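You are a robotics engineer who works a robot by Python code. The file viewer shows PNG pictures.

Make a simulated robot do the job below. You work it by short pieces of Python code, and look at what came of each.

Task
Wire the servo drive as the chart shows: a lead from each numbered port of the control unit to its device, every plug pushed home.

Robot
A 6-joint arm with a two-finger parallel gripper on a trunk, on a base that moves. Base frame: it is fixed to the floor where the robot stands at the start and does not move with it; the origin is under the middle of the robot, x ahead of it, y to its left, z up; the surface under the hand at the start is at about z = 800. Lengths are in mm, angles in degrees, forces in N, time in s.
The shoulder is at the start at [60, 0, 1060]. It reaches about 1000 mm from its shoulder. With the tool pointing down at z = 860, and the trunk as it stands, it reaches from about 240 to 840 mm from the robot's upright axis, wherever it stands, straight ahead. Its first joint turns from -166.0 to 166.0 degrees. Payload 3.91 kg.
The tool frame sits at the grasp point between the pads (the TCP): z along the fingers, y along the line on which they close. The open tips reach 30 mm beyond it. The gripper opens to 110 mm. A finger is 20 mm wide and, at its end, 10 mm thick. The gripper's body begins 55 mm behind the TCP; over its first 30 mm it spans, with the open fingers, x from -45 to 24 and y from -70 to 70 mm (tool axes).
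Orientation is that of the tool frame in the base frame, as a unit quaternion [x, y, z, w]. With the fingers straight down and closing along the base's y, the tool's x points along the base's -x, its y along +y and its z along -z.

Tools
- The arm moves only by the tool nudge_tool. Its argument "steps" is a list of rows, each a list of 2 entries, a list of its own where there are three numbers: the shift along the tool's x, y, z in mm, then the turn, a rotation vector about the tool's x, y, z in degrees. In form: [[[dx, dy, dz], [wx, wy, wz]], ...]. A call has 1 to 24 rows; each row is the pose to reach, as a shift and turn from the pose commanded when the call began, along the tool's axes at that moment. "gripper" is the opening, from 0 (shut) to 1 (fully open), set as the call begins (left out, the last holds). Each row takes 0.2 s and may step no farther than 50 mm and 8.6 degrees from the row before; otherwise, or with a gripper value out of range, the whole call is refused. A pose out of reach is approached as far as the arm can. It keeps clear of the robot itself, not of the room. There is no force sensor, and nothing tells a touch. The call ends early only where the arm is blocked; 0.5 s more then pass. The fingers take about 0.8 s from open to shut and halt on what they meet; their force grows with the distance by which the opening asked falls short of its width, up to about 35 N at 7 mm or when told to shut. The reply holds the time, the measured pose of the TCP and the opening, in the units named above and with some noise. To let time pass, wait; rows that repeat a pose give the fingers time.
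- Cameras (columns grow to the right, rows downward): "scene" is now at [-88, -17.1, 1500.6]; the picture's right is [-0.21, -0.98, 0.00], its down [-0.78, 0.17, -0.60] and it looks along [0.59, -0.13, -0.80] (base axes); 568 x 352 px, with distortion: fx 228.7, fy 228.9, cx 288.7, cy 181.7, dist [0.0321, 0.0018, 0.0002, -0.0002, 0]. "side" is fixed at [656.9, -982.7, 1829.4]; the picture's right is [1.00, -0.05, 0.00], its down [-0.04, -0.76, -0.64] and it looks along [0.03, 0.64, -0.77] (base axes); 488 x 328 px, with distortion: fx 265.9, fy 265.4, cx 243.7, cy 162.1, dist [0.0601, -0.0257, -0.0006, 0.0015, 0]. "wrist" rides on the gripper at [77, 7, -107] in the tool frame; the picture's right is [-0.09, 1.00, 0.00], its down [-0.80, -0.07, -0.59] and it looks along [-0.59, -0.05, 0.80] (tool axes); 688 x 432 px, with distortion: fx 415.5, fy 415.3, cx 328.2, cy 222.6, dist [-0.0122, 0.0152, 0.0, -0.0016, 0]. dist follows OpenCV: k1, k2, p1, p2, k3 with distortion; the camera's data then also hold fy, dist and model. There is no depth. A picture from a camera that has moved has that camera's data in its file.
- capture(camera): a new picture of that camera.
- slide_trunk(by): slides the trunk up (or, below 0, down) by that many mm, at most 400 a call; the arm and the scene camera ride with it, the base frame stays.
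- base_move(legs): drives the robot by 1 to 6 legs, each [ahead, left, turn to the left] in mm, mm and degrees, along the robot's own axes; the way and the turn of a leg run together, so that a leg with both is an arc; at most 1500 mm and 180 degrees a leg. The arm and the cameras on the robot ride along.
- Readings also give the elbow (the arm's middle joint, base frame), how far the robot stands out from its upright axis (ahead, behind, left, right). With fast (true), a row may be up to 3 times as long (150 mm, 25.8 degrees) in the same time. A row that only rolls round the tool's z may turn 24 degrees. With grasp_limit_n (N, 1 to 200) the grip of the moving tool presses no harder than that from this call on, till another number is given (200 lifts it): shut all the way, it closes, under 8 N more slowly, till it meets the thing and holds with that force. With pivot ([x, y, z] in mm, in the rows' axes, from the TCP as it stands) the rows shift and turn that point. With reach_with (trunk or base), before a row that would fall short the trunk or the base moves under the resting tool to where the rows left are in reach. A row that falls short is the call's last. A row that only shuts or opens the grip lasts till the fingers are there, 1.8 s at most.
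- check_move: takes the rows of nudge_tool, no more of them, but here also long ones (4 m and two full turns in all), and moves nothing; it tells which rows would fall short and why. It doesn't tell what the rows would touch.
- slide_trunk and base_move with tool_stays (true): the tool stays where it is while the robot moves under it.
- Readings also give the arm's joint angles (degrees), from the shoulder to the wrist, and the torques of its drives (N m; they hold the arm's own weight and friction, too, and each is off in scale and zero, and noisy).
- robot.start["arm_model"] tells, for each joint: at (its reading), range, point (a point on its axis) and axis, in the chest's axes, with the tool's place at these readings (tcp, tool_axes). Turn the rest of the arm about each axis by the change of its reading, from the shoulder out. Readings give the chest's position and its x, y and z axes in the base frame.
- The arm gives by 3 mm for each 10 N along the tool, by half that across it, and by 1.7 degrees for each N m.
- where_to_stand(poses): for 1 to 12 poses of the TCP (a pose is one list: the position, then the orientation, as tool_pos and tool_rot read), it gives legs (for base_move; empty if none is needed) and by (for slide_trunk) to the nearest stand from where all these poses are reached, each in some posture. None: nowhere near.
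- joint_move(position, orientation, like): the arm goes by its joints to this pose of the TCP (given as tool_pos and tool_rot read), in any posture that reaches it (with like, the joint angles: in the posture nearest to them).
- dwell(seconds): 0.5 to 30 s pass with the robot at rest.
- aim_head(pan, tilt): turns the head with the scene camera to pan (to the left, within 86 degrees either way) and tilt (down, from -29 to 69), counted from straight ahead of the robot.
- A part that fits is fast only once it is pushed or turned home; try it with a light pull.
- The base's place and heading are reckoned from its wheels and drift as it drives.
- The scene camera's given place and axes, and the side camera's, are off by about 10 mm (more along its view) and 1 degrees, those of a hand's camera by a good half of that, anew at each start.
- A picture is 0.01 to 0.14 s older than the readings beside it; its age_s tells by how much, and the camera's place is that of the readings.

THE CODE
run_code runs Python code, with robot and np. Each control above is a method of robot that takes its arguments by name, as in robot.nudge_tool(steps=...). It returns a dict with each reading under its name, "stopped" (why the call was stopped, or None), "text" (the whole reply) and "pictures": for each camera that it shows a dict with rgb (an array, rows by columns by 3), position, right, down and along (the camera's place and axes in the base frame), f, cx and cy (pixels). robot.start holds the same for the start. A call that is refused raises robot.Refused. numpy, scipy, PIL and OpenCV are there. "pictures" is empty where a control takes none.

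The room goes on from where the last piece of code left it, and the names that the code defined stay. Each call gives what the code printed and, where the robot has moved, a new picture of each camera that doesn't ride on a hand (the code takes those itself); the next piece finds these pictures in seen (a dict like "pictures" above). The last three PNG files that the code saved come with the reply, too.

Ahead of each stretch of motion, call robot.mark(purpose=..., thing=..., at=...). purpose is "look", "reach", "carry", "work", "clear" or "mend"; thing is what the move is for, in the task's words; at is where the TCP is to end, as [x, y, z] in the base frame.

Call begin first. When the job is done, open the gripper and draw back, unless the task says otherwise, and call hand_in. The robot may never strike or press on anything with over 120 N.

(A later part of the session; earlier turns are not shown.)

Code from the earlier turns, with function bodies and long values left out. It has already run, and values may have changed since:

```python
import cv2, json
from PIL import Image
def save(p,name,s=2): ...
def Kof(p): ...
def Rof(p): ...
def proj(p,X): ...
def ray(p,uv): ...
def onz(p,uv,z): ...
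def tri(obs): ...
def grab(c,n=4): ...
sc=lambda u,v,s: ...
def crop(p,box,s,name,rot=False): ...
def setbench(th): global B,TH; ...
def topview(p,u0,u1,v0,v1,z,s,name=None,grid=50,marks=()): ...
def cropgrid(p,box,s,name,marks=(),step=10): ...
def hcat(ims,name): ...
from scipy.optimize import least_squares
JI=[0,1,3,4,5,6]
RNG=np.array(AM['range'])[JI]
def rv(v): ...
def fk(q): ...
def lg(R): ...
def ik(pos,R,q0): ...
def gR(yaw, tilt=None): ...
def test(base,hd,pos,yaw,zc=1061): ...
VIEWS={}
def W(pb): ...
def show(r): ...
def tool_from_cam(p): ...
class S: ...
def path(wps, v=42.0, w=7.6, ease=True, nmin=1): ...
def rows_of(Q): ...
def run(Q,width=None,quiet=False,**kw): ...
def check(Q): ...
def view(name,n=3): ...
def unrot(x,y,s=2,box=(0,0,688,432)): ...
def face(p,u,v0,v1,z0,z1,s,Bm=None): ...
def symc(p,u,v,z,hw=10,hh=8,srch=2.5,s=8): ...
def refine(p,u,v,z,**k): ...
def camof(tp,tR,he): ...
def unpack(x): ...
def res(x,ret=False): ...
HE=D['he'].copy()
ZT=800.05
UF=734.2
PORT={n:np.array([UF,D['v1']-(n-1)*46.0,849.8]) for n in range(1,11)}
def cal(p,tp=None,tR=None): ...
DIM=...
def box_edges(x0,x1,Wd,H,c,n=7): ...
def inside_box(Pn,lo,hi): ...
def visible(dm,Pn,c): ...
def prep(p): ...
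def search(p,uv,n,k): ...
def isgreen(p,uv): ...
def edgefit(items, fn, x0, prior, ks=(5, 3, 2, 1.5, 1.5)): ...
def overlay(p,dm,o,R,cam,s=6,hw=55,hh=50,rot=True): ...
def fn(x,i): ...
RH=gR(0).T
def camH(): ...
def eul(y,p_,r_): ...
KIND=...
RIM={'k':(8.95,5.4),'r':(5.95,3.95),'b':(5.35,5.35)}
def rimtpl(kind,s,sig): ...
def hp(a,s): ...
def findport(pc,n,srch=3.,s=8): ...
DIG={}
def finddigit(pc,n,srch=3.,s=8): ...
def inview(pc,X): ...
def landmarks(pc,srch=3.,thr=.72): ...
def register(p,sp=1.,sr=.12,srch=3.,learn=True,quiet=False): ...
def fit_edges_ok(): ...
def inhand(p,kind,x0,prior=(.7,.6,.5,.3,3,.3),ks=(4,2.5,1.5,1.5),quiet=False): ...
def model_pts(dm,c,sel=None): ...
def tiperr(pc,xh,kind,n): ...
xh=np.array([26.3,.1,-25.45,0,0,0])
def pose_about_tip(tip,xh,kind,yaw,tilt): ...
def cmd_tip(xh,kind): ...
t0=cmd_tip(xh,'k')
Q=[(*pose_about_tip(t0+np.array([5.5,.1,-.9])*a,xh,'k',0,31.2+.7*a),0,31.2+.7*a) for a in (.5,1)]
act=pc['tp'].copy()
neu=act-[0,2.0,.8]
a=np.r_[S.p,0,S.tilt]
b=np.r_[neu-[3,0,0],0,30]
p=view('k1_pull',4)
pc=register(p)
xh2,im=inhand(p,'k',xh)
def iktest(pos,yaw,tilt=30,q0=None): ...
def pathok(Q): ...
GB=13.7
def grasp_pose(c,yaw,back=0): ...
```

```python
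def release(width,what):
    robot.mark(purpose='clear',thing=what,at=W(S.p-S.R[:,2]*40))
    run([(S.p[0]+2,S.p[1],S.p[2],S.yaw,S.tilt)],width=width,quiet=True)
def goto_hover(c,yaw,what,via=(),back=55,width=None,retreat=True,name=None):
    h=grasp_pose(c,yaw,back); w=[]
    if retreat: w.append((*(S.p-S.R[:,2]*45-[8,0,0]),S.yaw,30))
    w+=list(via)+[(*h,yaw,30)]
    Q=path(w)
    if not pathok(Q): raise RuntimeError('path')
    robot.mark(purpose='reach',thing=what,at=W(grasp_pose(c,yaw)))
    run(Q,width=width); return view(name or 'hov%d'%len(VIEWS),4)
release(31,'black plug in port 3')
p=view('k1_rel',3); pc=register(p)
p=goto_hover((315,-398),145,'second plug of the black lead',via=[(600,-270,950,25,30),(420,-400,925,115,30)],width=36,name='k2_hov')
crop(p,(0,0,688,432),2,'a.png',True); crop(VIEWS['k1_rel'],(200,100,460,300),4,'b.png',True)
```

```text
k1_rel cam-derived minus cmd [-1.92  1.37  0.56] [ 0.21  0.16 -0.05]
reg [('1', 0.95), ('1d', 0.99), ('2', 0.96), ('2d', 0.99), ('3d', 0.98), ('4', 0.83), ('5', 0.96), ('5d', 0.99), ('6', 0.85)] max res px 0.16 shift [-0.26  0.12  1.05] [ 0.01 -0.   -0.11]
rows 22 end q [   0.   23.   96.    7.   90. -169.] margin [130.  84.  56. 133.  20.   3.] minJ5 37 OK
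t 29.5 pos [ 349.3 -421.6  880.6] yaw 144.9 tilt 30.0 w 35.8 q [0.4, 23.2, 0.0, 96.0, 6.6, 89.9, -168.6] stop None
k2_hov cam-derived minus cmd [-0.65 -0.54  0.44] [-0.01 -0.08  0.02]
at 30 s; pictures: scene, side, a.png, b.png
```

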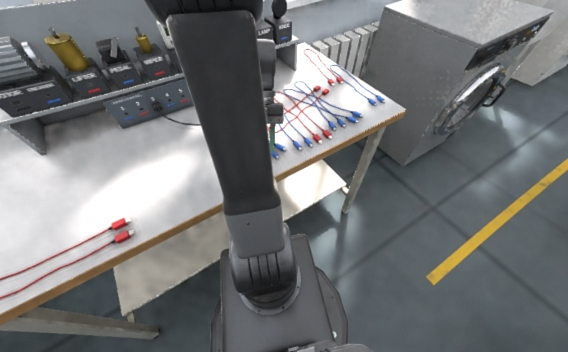

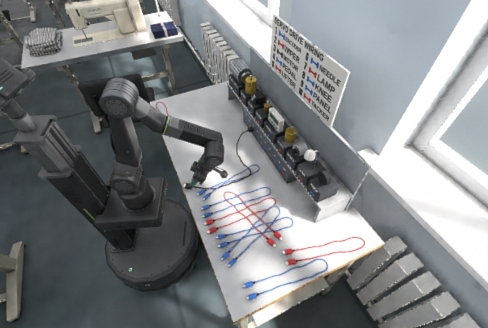

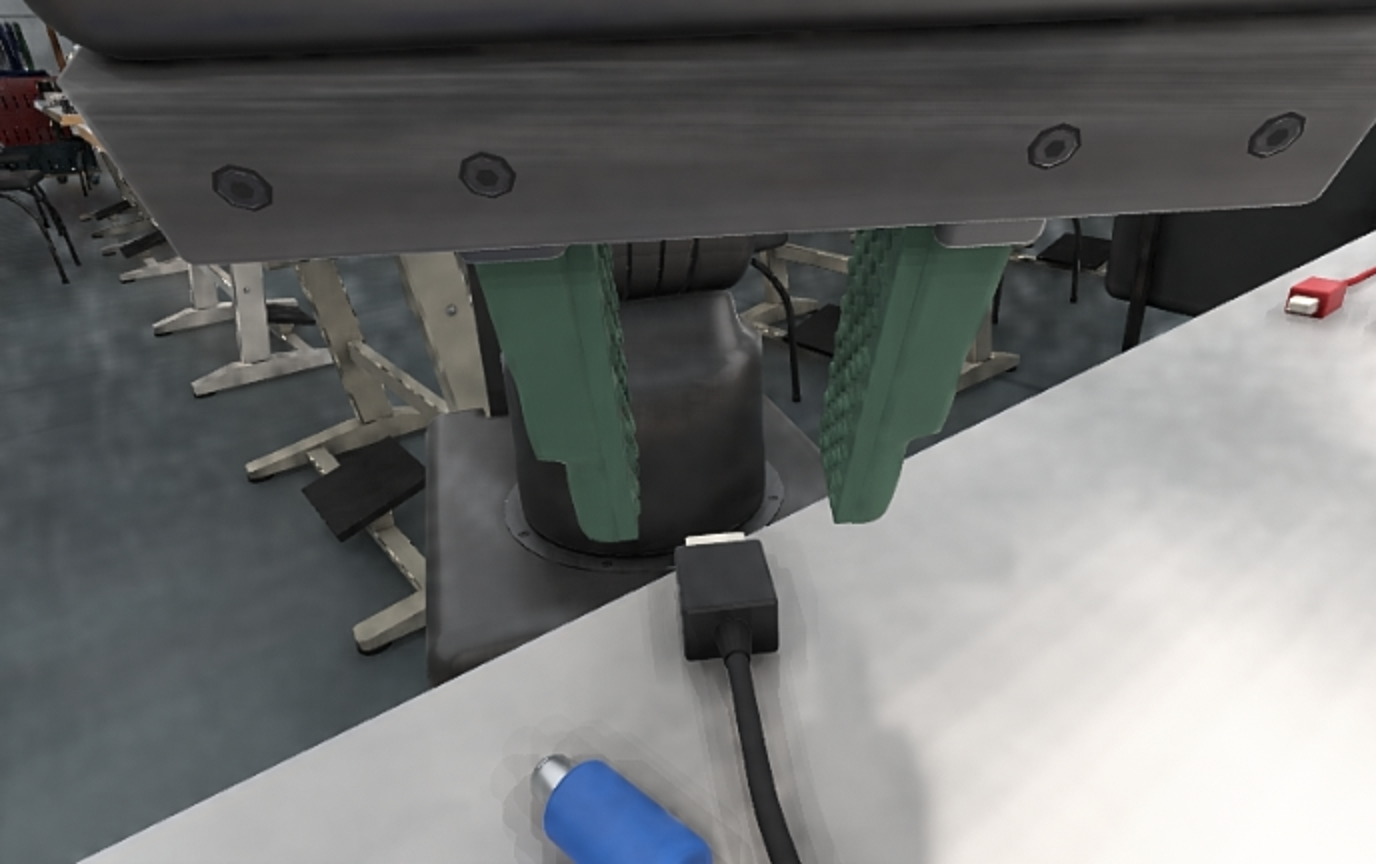

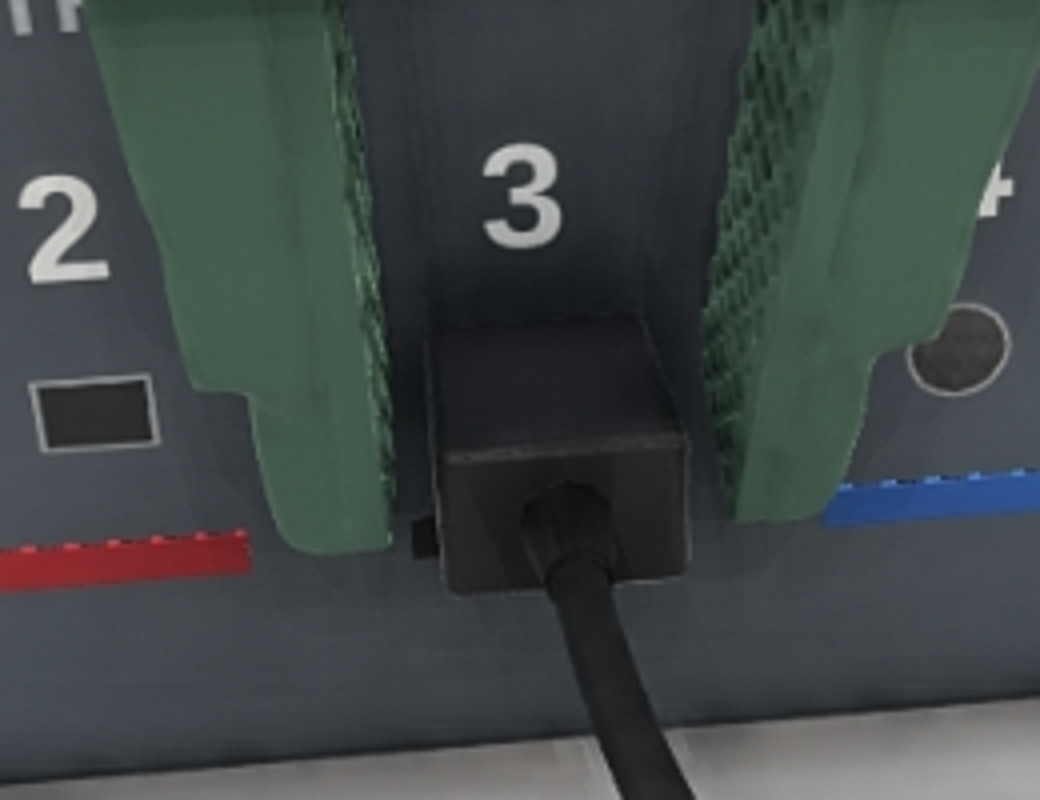

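```python
from scipy.optimize import minimize
def cmask(p,kind):
    a=cv2.GaussianBlur(p['rgb'].astype(np.float32),(0,0),.7); R_,G_,B_=a[...,0],a[...,1],a[...,2]
    if kind=='r': return (R_>1.5*G_+8)&(R_>1.4*B_+8)
    if kind=='b': return (B_>1.55*R_+10)&(B_>1.2*G_+5)
    return (a.max(2)<95)&(G_<1.12*R_+3)&(B_<1.3*R_+5)&(R_<1.3*G_+5)
def hull(dm):
    if dm['t']=='box': return np.array([[x,y*dm['W']/2,z*dm['H']/2] for x in(-dm['L'],0) for y in(-1,1) for z in(-1,1)])
    return np.array([[x,dm['W']/2*np.cos(a),dm['W']/2*np.sin(a)] for x in(-dm['L'],0) for a in np.arange(0,6.28,.4)])
def coarse(pc,kind,c,yaw,rad=14,dy=20,dm=None):
    dm=dm or DIM[kind]; m=cmask(pc,kind).astype(np.float32)*2-1; Hh=hull(dm)+[dm['L']/2,0,0]; m[isgreen(pc,np.stack(np.meshgrid(np.arange(688),np.arange(432)),-1).reshape(-1,2)).reshape(432,688)]=0
    def score(x):
        X=(np.array([x[0],x[1],ZT+dm['H']/2])+Hh@rv([0,0,np.radians(x[2])]).T)@B.T; uv=cv2.convexHull((proj(pc,X)*8).astype(np.int32)); k=np.zeros((432,688),np.uint8); cv2.fillConvexPoly(k,uv,1,shift=3)
        return -m[k>0].sum()
    G=[(c[0]+a,c[1]+b,yaw) for a in np.arange(-rad,rad+1,3.5) for b in np.arange(-rad,rad+1,3.5)]; x=np.array(min(G,key=score))
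    G=[(x[0],x[1],yaw+a) for a in np.arange(-dy,dy+1,5)]; x=np.array(min(G,key=score))
    x=minimize(score,x,method='Nelder-Mead',options=dict(initial_simplex=np.vstack([x,x+np.diag([2,2,6])]),xatol=.1,fatol=1)).x
    return x
def table_fit(p,kind,c,yaw,rad=14,dy=20,dm=None,docoarse=True,free=False):
    dm=dm or DIM[kind]; pc=cal(p); x=coarse(pc,kind,c,yaw,rad,dy,dm) if docoarse else np.r_[c[:2],yaw]
    def fn(x,i):
        R=eul(x[3],x[4],x[5]); return dm,B@(x[:3]+R[:,0]*dm['L']/2),B@R,pc
    x,info=edgefit([pc],fn,np.r_[x[0],x[1],ZT+dm['H']/2,x[2],0,0],[3,3,3 if free else .6,5,8 if free else .7,(8 if free else .7) if dm['t']=='box' else .01],ks=(4,3,2,1.5,1.5))
    print('plug centre',np.round(x,2),'n',info['n'],'med %.2f'%info['med'],'sd',np.round(info['sd'],2))
    R=eul(*x[3:6]); Rh=pc['tR']@RH; o=Rh.T@(x[:3]+R[:,0]*dm['L']/2-pc['tp']); ang=np.degrees(lg(Rh.T@R))
    return dict(x=x,pc=pc,im=overlay(pc,*fn(x,0)),H=np.r_[o,ang[2],ang[1],ang[0]],off=pc['tp']-S.p)
SH=26.6  # shoulder ahead of the TCP
def descend(F,kind,width=None,yaw=None,side=0,zadd=0):
    x=F['x']; dm=DIM[kind]; yaw=x[3] if yaw is None else yaw; f=rv([0,0,np.radians(yaw)])[:,0]; l=rv([0,0,np.radians(yaw)])[:,1]
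    zt=ZT+.5*(x[2]-dm['H']/2-ZT)
    g=np.array([x[0],x[1],zt+32.6+zadd])+f*(dm['L']/2-SH)+l*side-F['off']; z=gR(yaw)[:,2]
    Q=path([(*(g-z*26),yaw,30),(*g,yaw,30)],v=20,w=6)
    if not pathok(Q): raise RuntimeError('path')
    run(Q,width=width); p=view('op%d'%len(VIEWS),3); G=table_fit(p,kind,x,x[3],docoarse=False); print('in hand (open)',np.round(G['H'],2)); return G
def shut(G,kind):
    run([(*S.p,S.yaw,S.tilt)],width=0); p=view('sh%d'%len(VIEWS),3); H=G['H']
    return inhand(p,kind,[H[0],0,H[2],0,0,0])
F=table_fit(VIEWS['k2_hov'],'k',(315,-398),145)
G=descend(F,'k',yaw=min(F['x'][3],146))
xh,im=shut(G,'k'); hcat([F['im'].resize((440,400)),G['im'].resize((440,400)),im],'a.png')
```

```text
plug centre [ 311.98 -397.89  807.74  146.93    0.2    -0.43] n 72 med 0.09 sd [0.42 0.34 0.39 0.24 0.36 0.41]
rows 4 end q [  -1.   25.  104.    7.   80. -169.] margin [163.  93.  48. 157.  27.   3.] minJ5 80 OK
t 30.7 pos [ 323.5 -404.5  833.7] yaw 145.9 tilt 30.1 w 35.8 q [-0.9, 24.8, 0.0, 104.1, 6.8, 80.5, -169.5] stop None
op17 cam-derived minus cmd [0.81 1.6  1.33] [0.02 0.02 0.04]
plug centre [ 312.43 -397.64  807.86  148.64    0.44    0.01] n 47 med 0.23 sd [0.51 0.39 0.34 0.41 0.3  0.47]
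in hand (open) [ 26.36   2.73 -25.89   2.6    0.47  -0.  ]
t 31.2 pos [ 323.1 -404.3  833.3] yaw 145.9 tilt 30.1 w 21.8 q [-0.9, 24.8, 0.0, 104.2, 6.8, 80.5, -169.5] stop None
sh18 cam-derived minus cmd [0.46 1.93 0.91] [0.03 0.06 0.05]
inhand [ 26.05  -0.05 -25.38   0.05  -0.1   -0.1 ] tip [ 35.95  -0.05 -25.36] n 22 med 0.11 sd [0.49 0.11 0.24 0.22 0.4  0.28]
at 31 s; pictures: scene, side, a.png
```

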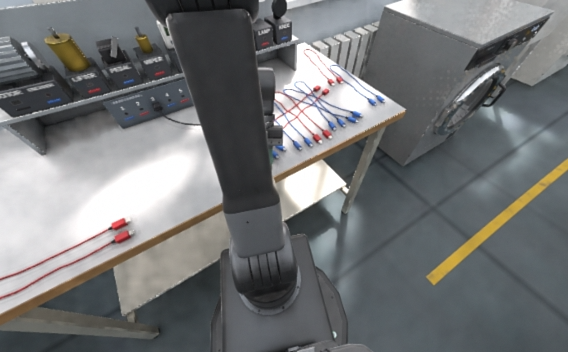

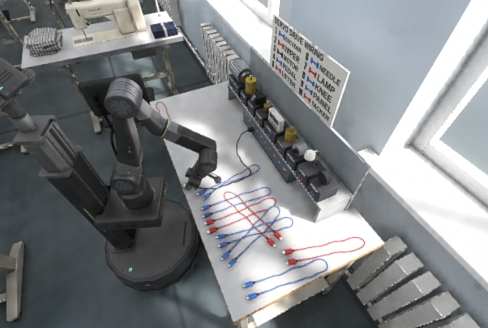

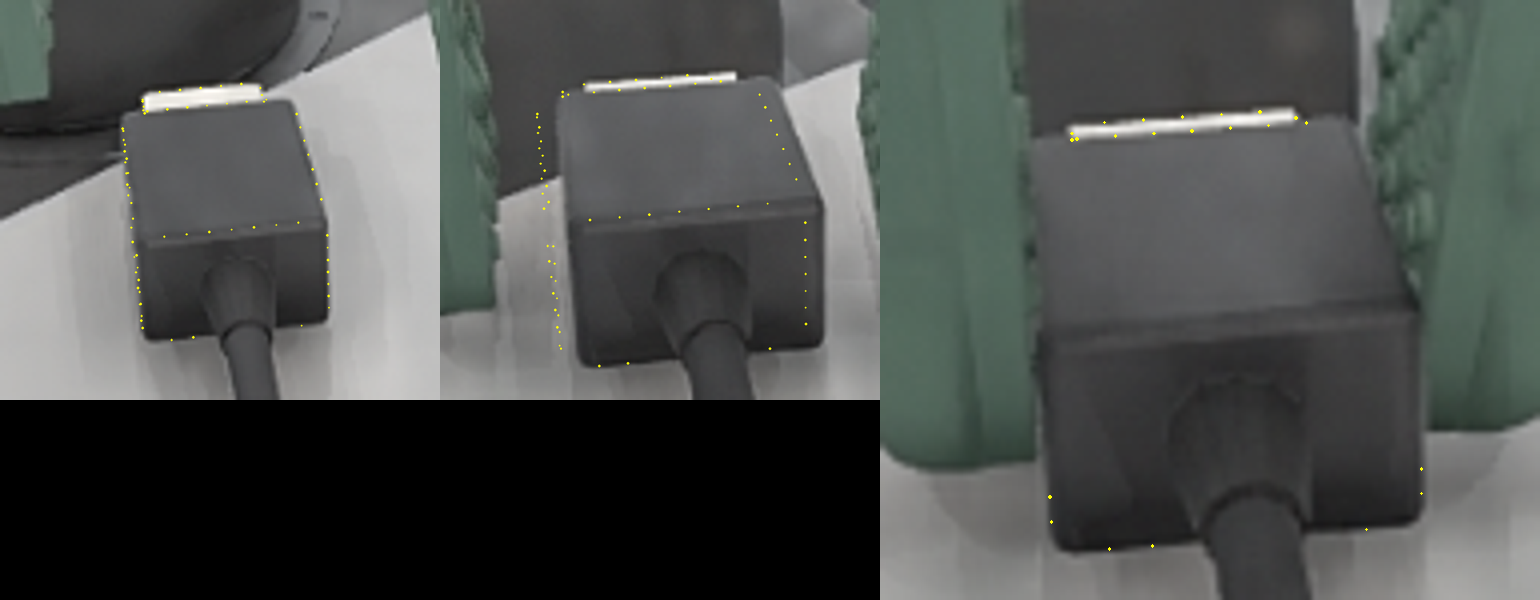

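```python
BIAS={'k':np.array([1.0,.3,-.4]),'r':np.array([.6,.3,-.3]),'b':np.array([.6,.3,-.3])}
def withbias(xh,kind): return np.r_[xh[:3]+BIAS[kind],0,xh[4] if abs(xh[4])>1.2 else 0,0]
def carry(n,xb,via,what,gap=22,v=42):
    kind=KIND[n]; pre=pose_about_tip(PORT[n]-[gap,2.,0],xb,kind,0,30)
    Q=path(list(via)+[(pre[0]-32,pre[1],pre[2]+6,2*np.sign(via[-1][3]),30),(*pre,0,30)],v=v)
    if not pathok(Q): raise RuntimeError('path')
    robot.mark(purpose='carry',thing=what,at=W(pre+[gap+10,0,0]))
    run(Q); return view('pre_%s'%n,6)
xb=withbias(xh,'k')
p=carry('MOTOR',xb,[(335,-395,868,142,30),(450,-290,915,100,30),(570,-70,975,40,30)],'black lead, second plug to MOTOR',v=36)
pc=register(p,sp=2); xh2,im=inhand(p,'k',xh); tiperr(pc,xb,'k','MOTOR'); im.save('b.png'); crop(p,(0,0,688,432),2,'a.png',True)
```

```text
rows 22 end q [-61.  40.  56. -21.  61.  46.] margin [101.  78.  49. 133.  26.   4.] minJ5 47 OK
t 36.9 pos [674.6  65.3 983.8] yaw 0.2 tilt 30.1 w 21.8 q [-61.1, 40.1, 0.0, 56.7, -21.5, 60.9, 46.3] stop None
pre_MOTOR cam-derived minus cmd [-0.64 -0.16 -0.15] [-0.01 -0.12  0.2 ]
reg [('1', 0.88), ('LIFTER', 0.89)] max res px 0.34 shift [-1.13  2.06 -0.34] [-0.22  0.18 -0.05]
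inhand [ 25.79   0.04 -25.16   0.25  -2.38  -0.14] tip [ 35.68   0.08 -24.75] n 24 med 0.13 sd [0.48 0.1  0.23 0.21 0.4  0.28]
tip - port [-23.8   -0.1   -0.53] roll,pitch,yaw [-0.23  0.06  0.16] act-cmd [-1.77  1.9  -0.49]
at 37 s; pictures: scene, side, b.png, a.png
```

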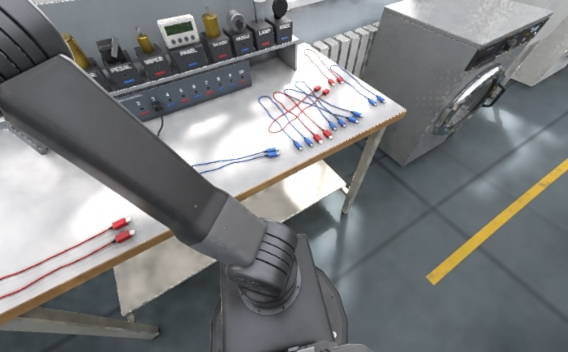

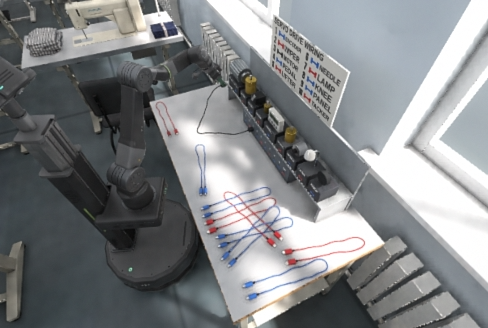

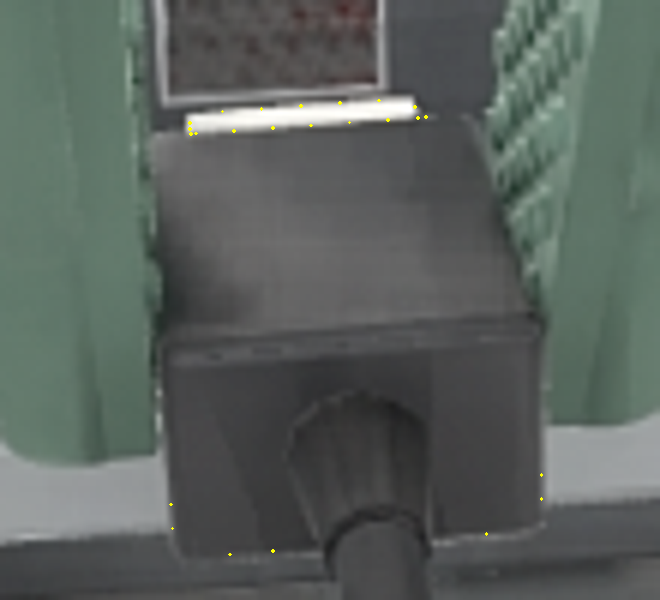

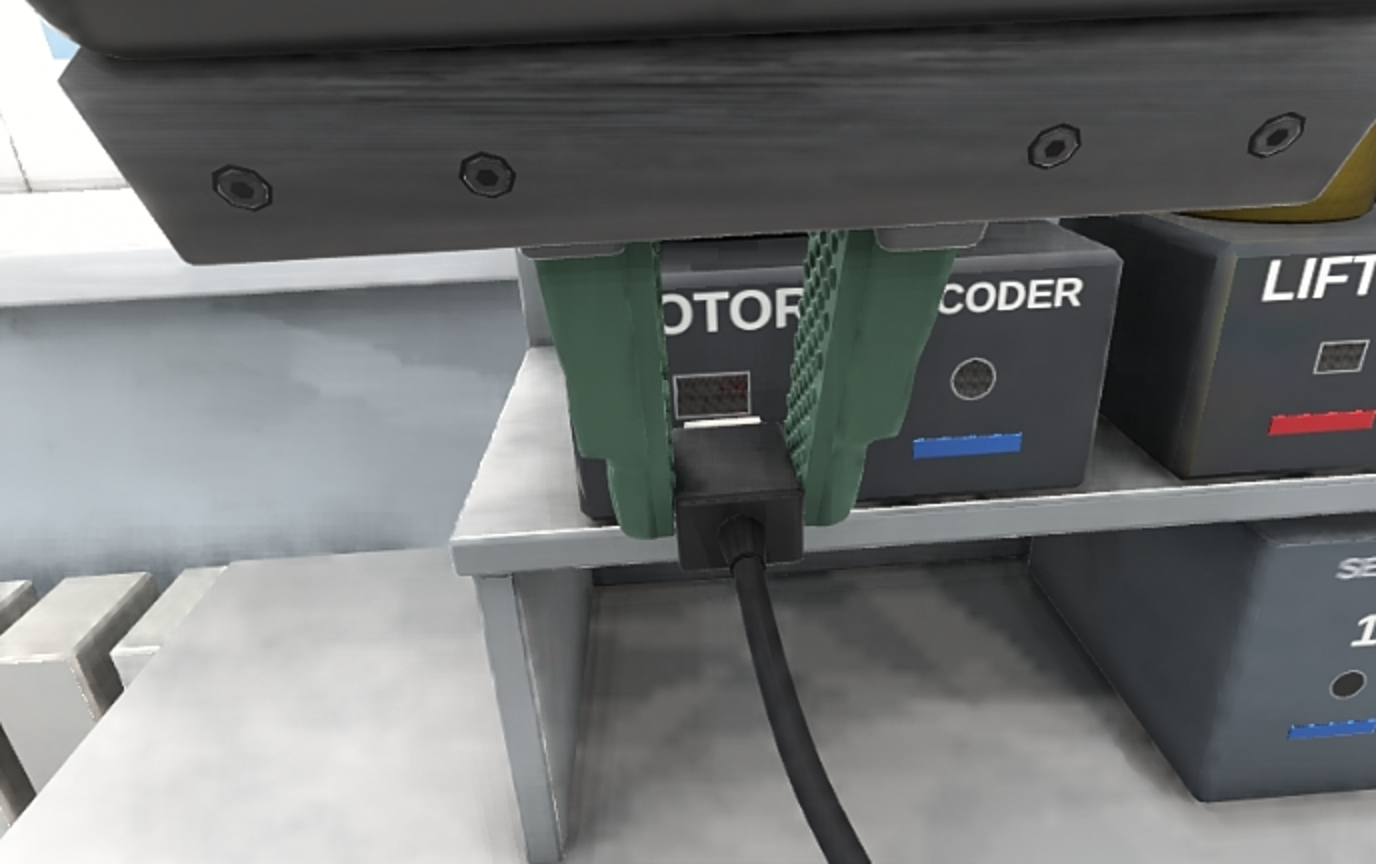

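```python
pc=register(VIEWS['pre_MOTOR'],sp=2,quiet=True)
def onface(pc,uv):
    d=ray(pc,uv)[0]@B; o=B.T@pc['position']; return o+d*(UF-o[0])/d[0]
for n,xy in (('MOTOR',(712,395)),('ENCODER',(973,378))):
    X=onface(pc,unrot(*xy)); print(n,X); PORT[n]=np.array([UF,X[1],959.8])
def global_ba(keys):
    global UF
    devs=[n for n in PORT if not isinstance(n,int)]; ob=[]; TPs=[]
    for i,k in enumerate(keys):
        p=VIEWS[k]; register(p,sp=2,quiet=True,learn=False); TPs.append(tool_from_cam(p)); ob+=[(i,n,uv) for n,dz,uv,c in p['obs'] if dz==0]
    nd=len(devs)
    def rs(x):
        he=HE+x[:6]; th,u,v1,pit,z,zd=x[6:12]; vd=dict(zip(devs,x[12:12+nd])); ud=dict(zip(devs,x[12+nd:12+2*nd])); dv=x[12+2*nd:].reshape(-1,6)
        cams=[camof(t[0]+e[:3],rv(e[3:])@t[1],he) for t,e in zip(TPs,dv)]; o=[]
        for i,n,uv in ob:
            X=np.array([u,v1-(n-1)*pit,z] if isinstance(n,int) else [u+ud[n],vd[n],zd]); X[0]-=th*(X[1]+330); o+=list((proj(cams[i],B@X)[0]-uv)/.15)
        return np.r_[o,x[:3]/.4,x[3:6]/.0015,(pit-46)/.03,x[12+nd:12+2*nd]/.3,(x[12:12+nd]-[PORT[n][1] for n in devs])/10,(dv[:,:3]/.8).ravel(),(dv[:,3:]/.0012).ravel()]
    x0=np.r_[np.zeros(6),0,UF,PORT[1][1],46,PORT[1][2],PORT['MOTOR'][2],[PORT[n][1] for n in devs],np.zeros(nd),np.zeros(6*len(keys))]
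    s=least_squares(rs,x0,x_scale='jac',max_nfev=12); x=s.x; sd=np.sqrt(np.diag(np.linalg.inv(s.jac.T@s.jac)))
    print('dhe',x[:6],'\nth,u,v1,pit,z,zd',x[6:12],sd[6:12],'\n',dict(zip(devs,np.round(x[12:12+nd],2))),'ud',x[12+nd:12+2*nd],'rms',np.sqrt(np.mean(rs(x)[:2*len(ob)]**2))*.15)
    print(np.round(np.c_[x[12+2*nd:].reshape(-1,6)[:,:3]@B,np.degrees(x[12+2*nd:].reshape(-1,6)[:,3:]@B)],2))
    return x,devs
x,devs=global_ba(['s1','s3','s4','k1_pre','k1_near','k1_in2','k1_pull','pre_MOTOR'])
print(VIEWS['pre_MOTOR']['obs'])
```

```text
MOTOR [734.2    67.767 959.597]
ENCODER [734.2     2.719 959.94 ]
dhe [ 0.074  0.301 -0.166  0.002  0.002  0.001] 
th,u,v1,pit,z,zd [  -0.001  734.281 -126.676   45.993  848.907  959.003] [0.001 0.501 0.529 0.027 0.534 0.52 ] 
 {'MOTOR': np.float64(67.77), 'LIFTER': np.float64(-93.75), 'PEDAL': np.float64(-183.56), 'PANEL': np.float64(-378.58), 'NEEDLE': np.float64(-568.86), 'LAMP': np.float64(-654.02), 'ENCODER': np.float64(0.88)} ud [ 0.    -0.442 -0.221 -0.109  0.028  0.019  0.052] rms 0.06334835244477371
[[ 0.76 -0.38 -0.12 -0.03 -0.   -0.02]
 [ 0.53 -0.23 -0.03  0.15  0.01 -0.09]
 [-0.73 -1.15 -0.06 -0.04  0.01  0.01]
 [-0.37  0.41  0.59 -0.02 -0.    0.  ]
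 [ 0.11  0.03 -0.37 -0.01  0.   -0.01]
 [-0.45  0.79  0.65 -0.06 -0.    0.02]
 [ 0.57  0.32  0.16 -0.04 -0.    0.02]
 [-0.41  0.27 -0.82 -0.02  0.03 -0.01]]
[(1, 0, array([13.513, 89.091]), np.float32(0.8773626)), ('LIFTER', 0, array([ 17.022, 252.969]), np.float32(0.88858515)), ('ENCODER', 0, array([200.733, 241.823]), np.float32(0.87865317))]
at 37 s; pictures: none, as the robot has not moved
```

```python
def setmap(x,devs):
    global UF
    UF=x[7]
    for n in range(1,11): PORT[n]=np.array([UF,x[8]-(n-1)*46.0,x[10]])
    for i,n in enumerate(devs): PORT[n]=np.array([UF,x[12+i],x[11]])
setmap(x,devs)
pc=register(VIEWS['pre_MOTOR'],sp=1.5); print(findport(pc,'MOTOR',5), onface(pc,findport(pc,'MOTOR',5)[0]), PORT['MOTOR'])
Image.fromarray(face(pc,UF,-20,100,935,995,12)).save('a.png')
```

```text
reg [('1', 0.88), ('LIFTER', 0.89), ('ENCODER', 0.88)] max res px 0.32 shift [-0.87  0.15 -0.96] [-0.08  0.17 -0.02]
(array([331.244, 234.099]), np.float32(0.56231)) [734.281  65.942 959.249] [734.281  67.767 959.003]
at 37 s; pictures: a.png
```

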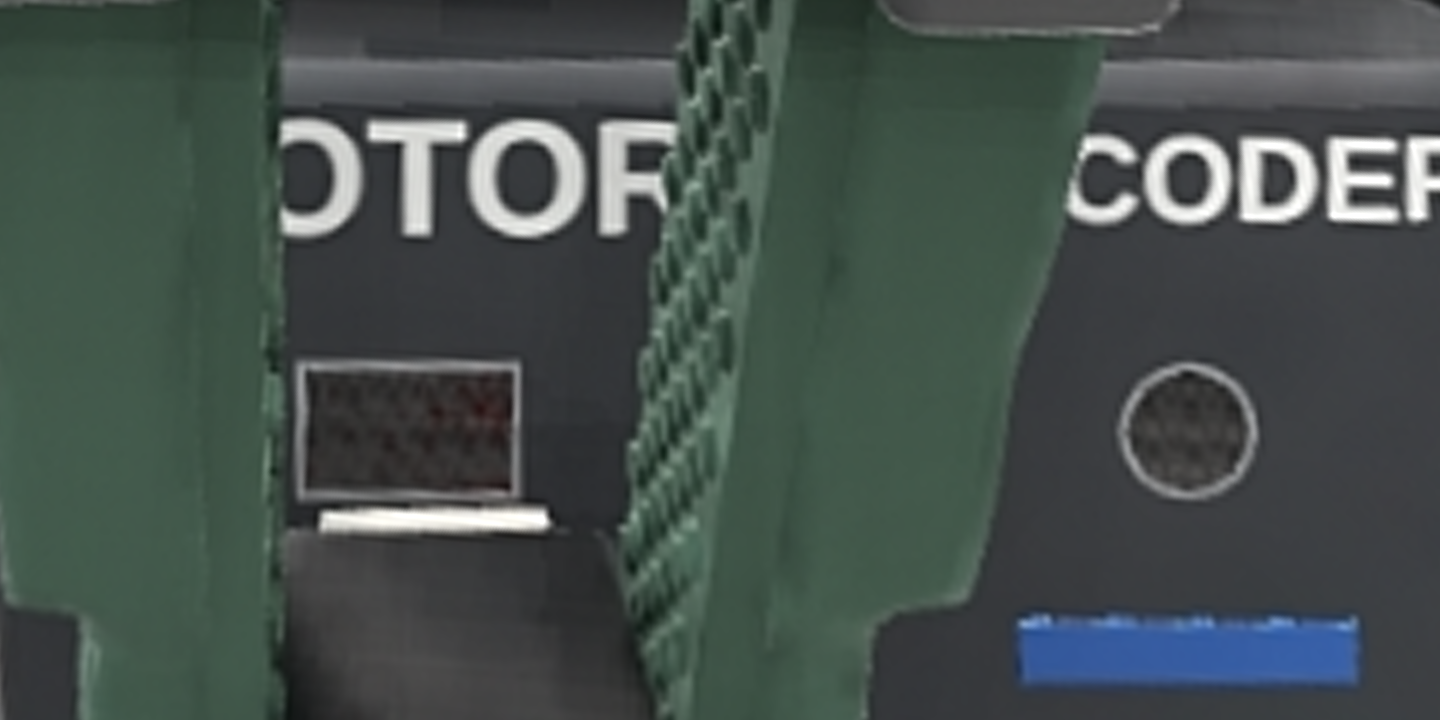

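```python
PORT['MOTOR'][1]=65.94
def rimtpl(kind,s,sig):
    a,b=RIM[kind]; hw=int((a+1.3)*s); hh=int((b+1.1)*s); yy,xx=np.mgrid[-hh:hh,-hw:hw]; xx=(xx+.5)/s; yy=(yy+.5)/s
    d=np.hypot(xx,yy)-a if kind=='b' else np.maximum(np.abs(xx)-a,np.abs(yy)-b)
    t=np.where(np.abs(d)<.35,170.,np.where(d<0,55.,80.)).astype(np.float32); return cv2.GaussianBlur(t,(0,0),sig*s),hw,hh
def hp(a,s):
    a=np.minimum(a,np.median(a)+70); return a-cv2.GaussianBlur(a,(0,0),1.0*s)
def learn_label(pc,n,hw=6.5,dv=0):
    X=PORT[n]; a=face(pc,X[0],X[1]-hw,X[1]+hw,X[2]+13,X[2]+29,8).astype(np.float32)
    g=np.mean((a[...,1]>1.12*a[...,2])&(a[...,1]>1.12*a[...,0]))
    if g<.02: DIG[n]=a.mean(2)
    return g
pc=register(VIEWS['pre_MOTOR'],sp=1.5); print(learn_label(pc,'MOTOR'))
class I: pass
def measure(name,n=4,fit=True):
    p=view(name,n); pc=register(p); I.p=p; I.pc=pc
    if fit:
        xh,I.im=inhand(p,I.kind,I.xh); I.last=xh
    e,a=tiperr(pc,I.xb,I.kind,I.n); I.e=e; I.a=a; print('torq',S.r['joint torques']); return e
def start(n,p,xh0):
    I.n=n; I.kind=KIND[n]; I.p=p; I.pc=register(p,sp=1.5)
    if n not in DIG: learn_label(I.pc,n)
    I.xh,I.im=inhand(p,I.kind,xh0); I.xb=withbias(I.xh,I.kind); I.e,I.a=tiperr(I.pc,I.xb,I.kind,n)
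def tippose(t,yaw,tilt): return (*pose_about_tip(t,I.xb,I.kind,yaw,tilt),yaw,tilt)
def near(what,gap=3):
    robot.mark(purpose='work',thing=what,at=W(pose_about_tip(PORT[I.n]+[10,0,0],I.xb,I.kind,0,30)))
    t=cmd_tip(I.xb,I.kind)-I.e; tl=S.tilt+I.a[1]; yw=S.yaw-I.a[2]
    run(path([tippose(t-[gap+9,0,0],yw,tl),tippose(t-[gap,0,0],yw,tl)],v=11,w=3)); measure('near_%s'%I.n)
    I.t0=cmd_tip(I.xb,I.kind)-I.e; I.tl=S.tilt; I.yw=S.yaw
def pushpose(d):
    lag=max(0,.55*d) if d<21 else d-9.5
    return tippose(I.t0+[d,.03*lag,-.16*lag],I.yw,I.tl+.12*lag)
def push(ds):
    run([pushpose(d) for d in ds]); return measure('push_%s_%d'%(I.n,ds[-1]))
def pull(what,d=3.):
    robot.mark(purpose='work',thing=what,at=W(S.p))
    dep=I.e[0]; a=np.r_[S.p,S.yaw,S.tilt]; b=np.array(tippose(I.t0+[dep-d,I.e[1],I.e[2]],I.yw,I.tl))
    run([a+(b-a)*t for t in (.45,.85,1)]); e=measure('pull_%s'%I.n); print('PULL moved %.2f'%(e[0]-dep)); return e[0]-dep
start('MOTOR',VIEWS['pre_MOTOR'],xh)
near('black lead, push plug home in MOTOR'); im1=I.im
if np.abs(I.e[1:]).max()<1.6: push([-2,1,5,11])
hcat([im1,I.im],'a.png')
```

```text
reg [('1', 0.91), ('MOTOR', 0.86), ('LIFTER', 0.93), ('ENCODER', 0.92)] max res px 0.30 shift [-0.94  0.15 -1.04] [-0.1   0.16 -0.  ]
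0.0
reg [('1', 0.91), ('MOTOR', 0.86), ('MOTORd', 1.0), ('LIFTER', 0.93), ('ENCODER', 0.92)] max res px 0.30 shift [-0.94  0.15 -1.04] [-0.1   0.17 -0.  ]
inhand [ 25.79   0.04 -25.16   0.25  -2.38  -0.14] tip [ 35.68   0.08 -24.75] n 24 med 0.13 sd [0.48 0.1  0.23 0.21 0.4  0.28]
tip - port [-23.94  -0.43   0.22] roll,pitch,yaw [-0.11 -2.34  0.2 ] act-cmd [-1.57 -0.01 -1.19]
t 38.2 pos [696.7  65.4 986. ] yaw -0.2 tilt 27.6 w 21.8 q [-59.6, 43.7, 0.0, 49.1, -18.4, 66.2, 42.5] stop None
near_MOTOR cam-derived minus cmd [ 0.06  0.26 -1.36] [-0.24  0.13  0.04]
reg [('MOTORd', 0.99), ('ENCODER', 0.88)] max res px 0.15 shift [-1.18 -0.21  0.96] [-0.02  0.   -0.03]
inhand [ 25.57   0.19 -24.97   0.12  -3.25  -0.15] tip [ 35.46   0.21 -24.41] n 24 med 0.11 sd [0.48 0.1  0.23 0.21 0.42 0.28]
tip - port [-2.58 -0.12  0.73] roll,pitch,yaw [-0.25  0.09 -0.19] act-cmd [-1.12  0.05 -0.4 ]
torq [0.47, -25.27, 0.28, -10.1, -1.29, -0.38, -0.09]
t 39.3 pos [707.6  66.  985.9] yaw -0.4 tilt 27.5 w 21.8 q [-59.0, 45.0, 0.0, 47.0, -18.0, 66.7, 41.8] stop None
push_MOTOR_11 cam-derived minus cmd [-5.57  0.16  0.37] [ 0.    0.8  -0.04]
reg [('MOTORd', 0.98), ('ENCODER', 0.88)] max res px 0.09 shift [-0.68  0.07  0.51] [-0.03  0.   -0.01]
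inhand [ 25.21   0.32 -25.3    0.21  -0.35  -0.15] tip [ 35.11   0.36 -25.24] n 23 med 0.27 sd [0.48 0.15 0.24 0.27 0.43 0.28]
tip - port [ 5.55  0.43 -0.11] roll,pitch,yaw [-0.03  0.03 -0.25] act-cmd [-6.26  0.23  0.88]
torq [2.8, -25.25, 0.19, -12.6, -2.3, -2.2, -0.1]
at 39 s; pictures: scene, side, a.png
```

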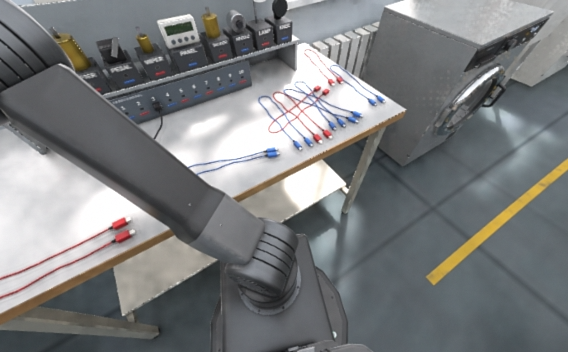

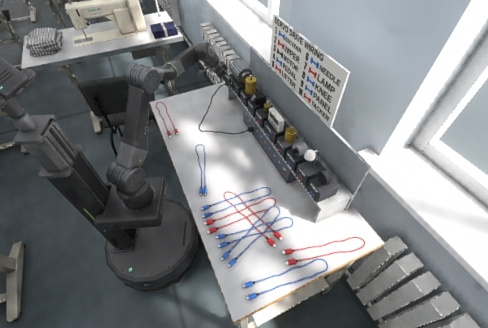

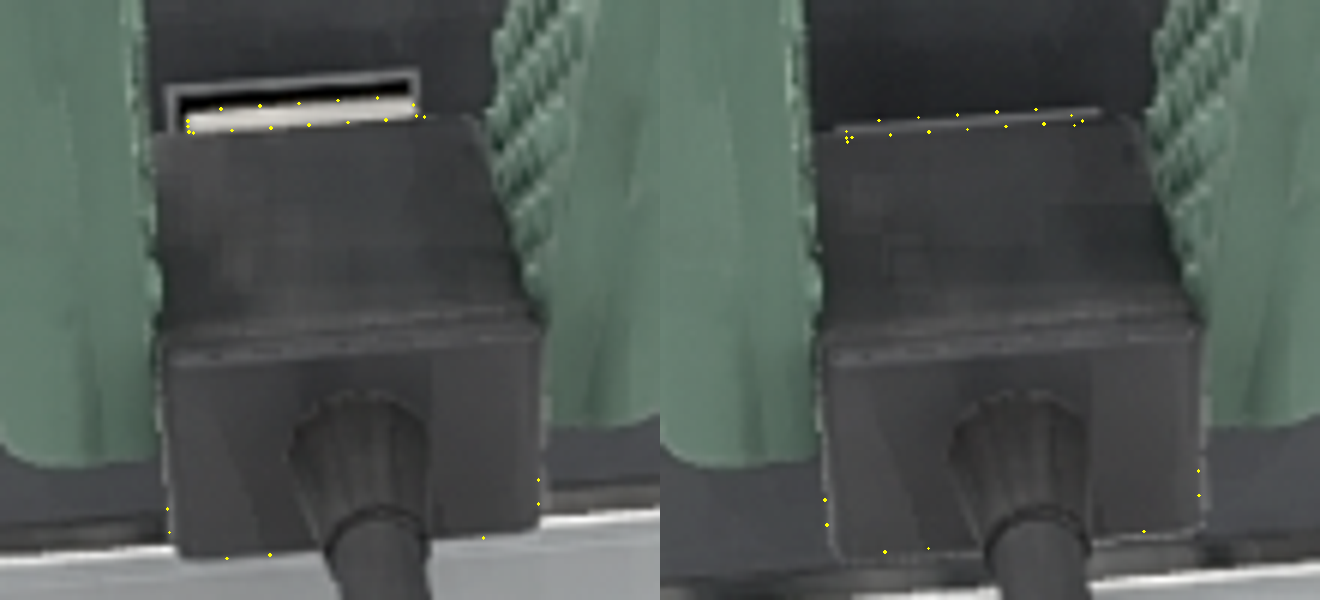

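```python
push([16,20,23.5]); im1=I.im
if I.e[0]>9: pull('black lead, light pull at MOTOR')
hcat([im1,I.im],'a.png')
topview(grab('side',6),250,780,-1000,330,808,1.15,'b.png');
```

```text
t 40.3 pos [711.6  67.2 985.1] yaw -0.4 tilt 27.6 w 21.8 q [-58.8, 46.1, 0.0, 45.2, -18.2, 67.6, 41.5] stop None
push_MOTOR_23 cam-derived minus cmd [-11.12   0.03   2.44] [-0.45  1.69 -0.19]
reg [('MOTORd', 0.97), ('ENCODER', 0.79)] max res px 0.17 shift [-2.54  0.36  0.29] [-0.02  0.01 -0.03]
inhand [ 25.69  -0.2  -24.87   0.27  -2.95  -0.13] tip [ 35.58  -0.15 -24.36] n 20 med 0.13 sd [0.51 0.15 0.23 0.28 0.64 0.28]
tip - port [10.24  0.51 -0.1 ] roll,pitch,yaw [-0.48 -0.02 -0.43] act-cmd [-13.66   0.39   2.73]
torq [6.37, -22.91, 0.24, -16.26, -3.56, -5.4, -0.1]
t 41.0 pos [711.4  66.8 985. ] yaw -0.5 tilt 28.0 w 21.8 q [-59.0, 45.0, 0.0, 46.9, -18.2, 66.4, 41.9] stop None
pull_MOTOR cam-derived minus cmd [ 3.66  0.05 -0.61] [ 0.06 -0.24 -0.11]
reg [('MOTORd', 0.97), ('ENCODER', 0.83)] max res px 0.16 shift [-2.11 -0.06  0.03] [-0.03  0.01 -0.03]
inhand [ 25.59   0.35 -24.94   0.26  -2.55  -0.12] tip [ 35.48   0.4  -24.5 ] n 17 med 0.18 sd [0.53 0.14 0.24 0.25 0.67 0.28]
tip - port [10.08  0.48 -0.05] roll,pitch,yaw [ 0.03 -0.27 -0.34] act-cmd [ 1.55 -0.01 -0.58]
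torq [-0.06, -27.43, 0.27, -8.83, -1.1, 0.6, 0.05]
PULL moved -0.17
at 41 s; pictures: scene, side, a.png, b.png
```

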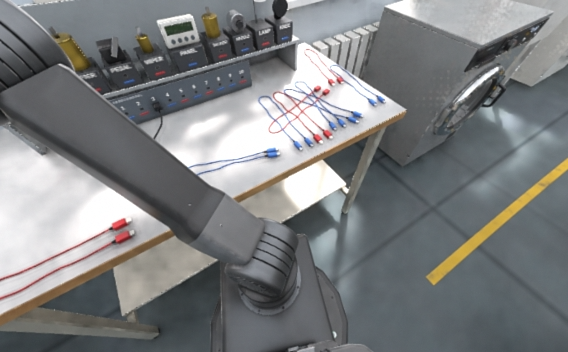

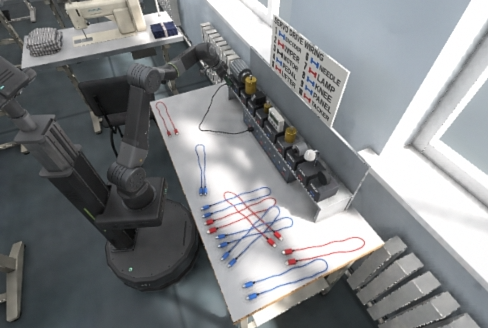

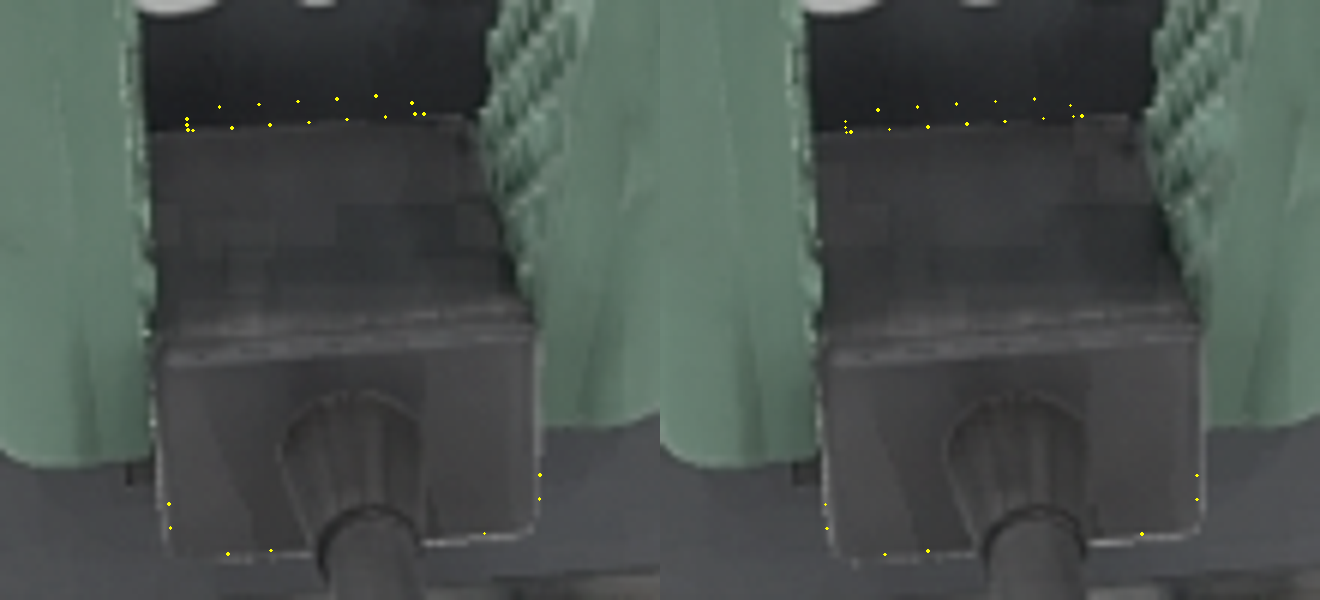

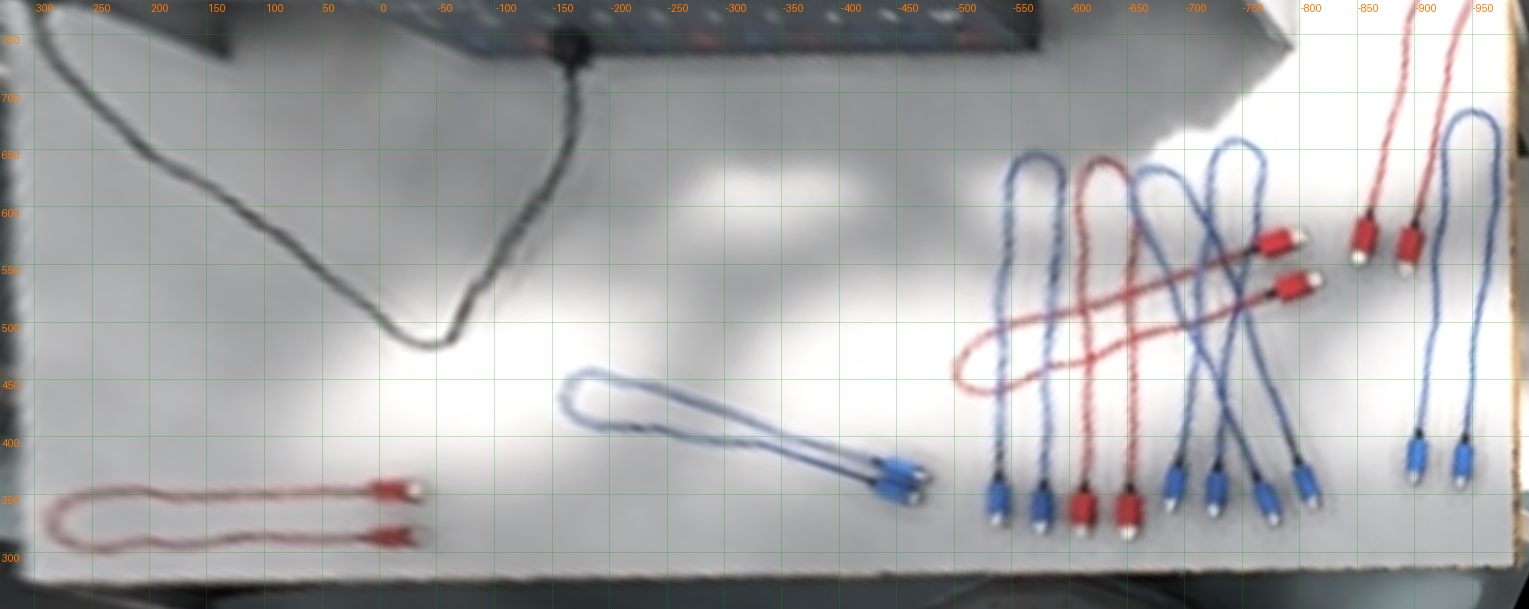

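```python
release(31,'black plug in MOTOR'); p=view('rel_MOTOR',3)
p=goto_hover((374,-455),-104,'first plug of a blue lead',via=[(600,-30,1030,-25,30),(430,-320,935,-85,30)],width=27,name='b1_hov')
crop(p,(0,0,688,432),2,'a.png',True)
```

```text
rel_MOTOR cam-derived minus cmd [-0.23 -0.15  0.57] [-0.07 -0.32 -0.11]
rows 18 end q [-23.  15. 115. -33.  63. 123.] margin [102.  75.  37. 131.  40.  49.] minJ5 63 OK
t 46.6 pos [ 385.1 -416.   880.9] yaw -104.0 tilt 30.2 w 27.0 q [-22.6, 15.1, 0.0, 114.3, -32.7, 63.6, 123.2] stop None
b1_hov cam-derived minus cmd [-0.06  0.1   1.43] [-0.02  0.32 -0.02]
at 47 s; pictures: scene, side, a.png
```

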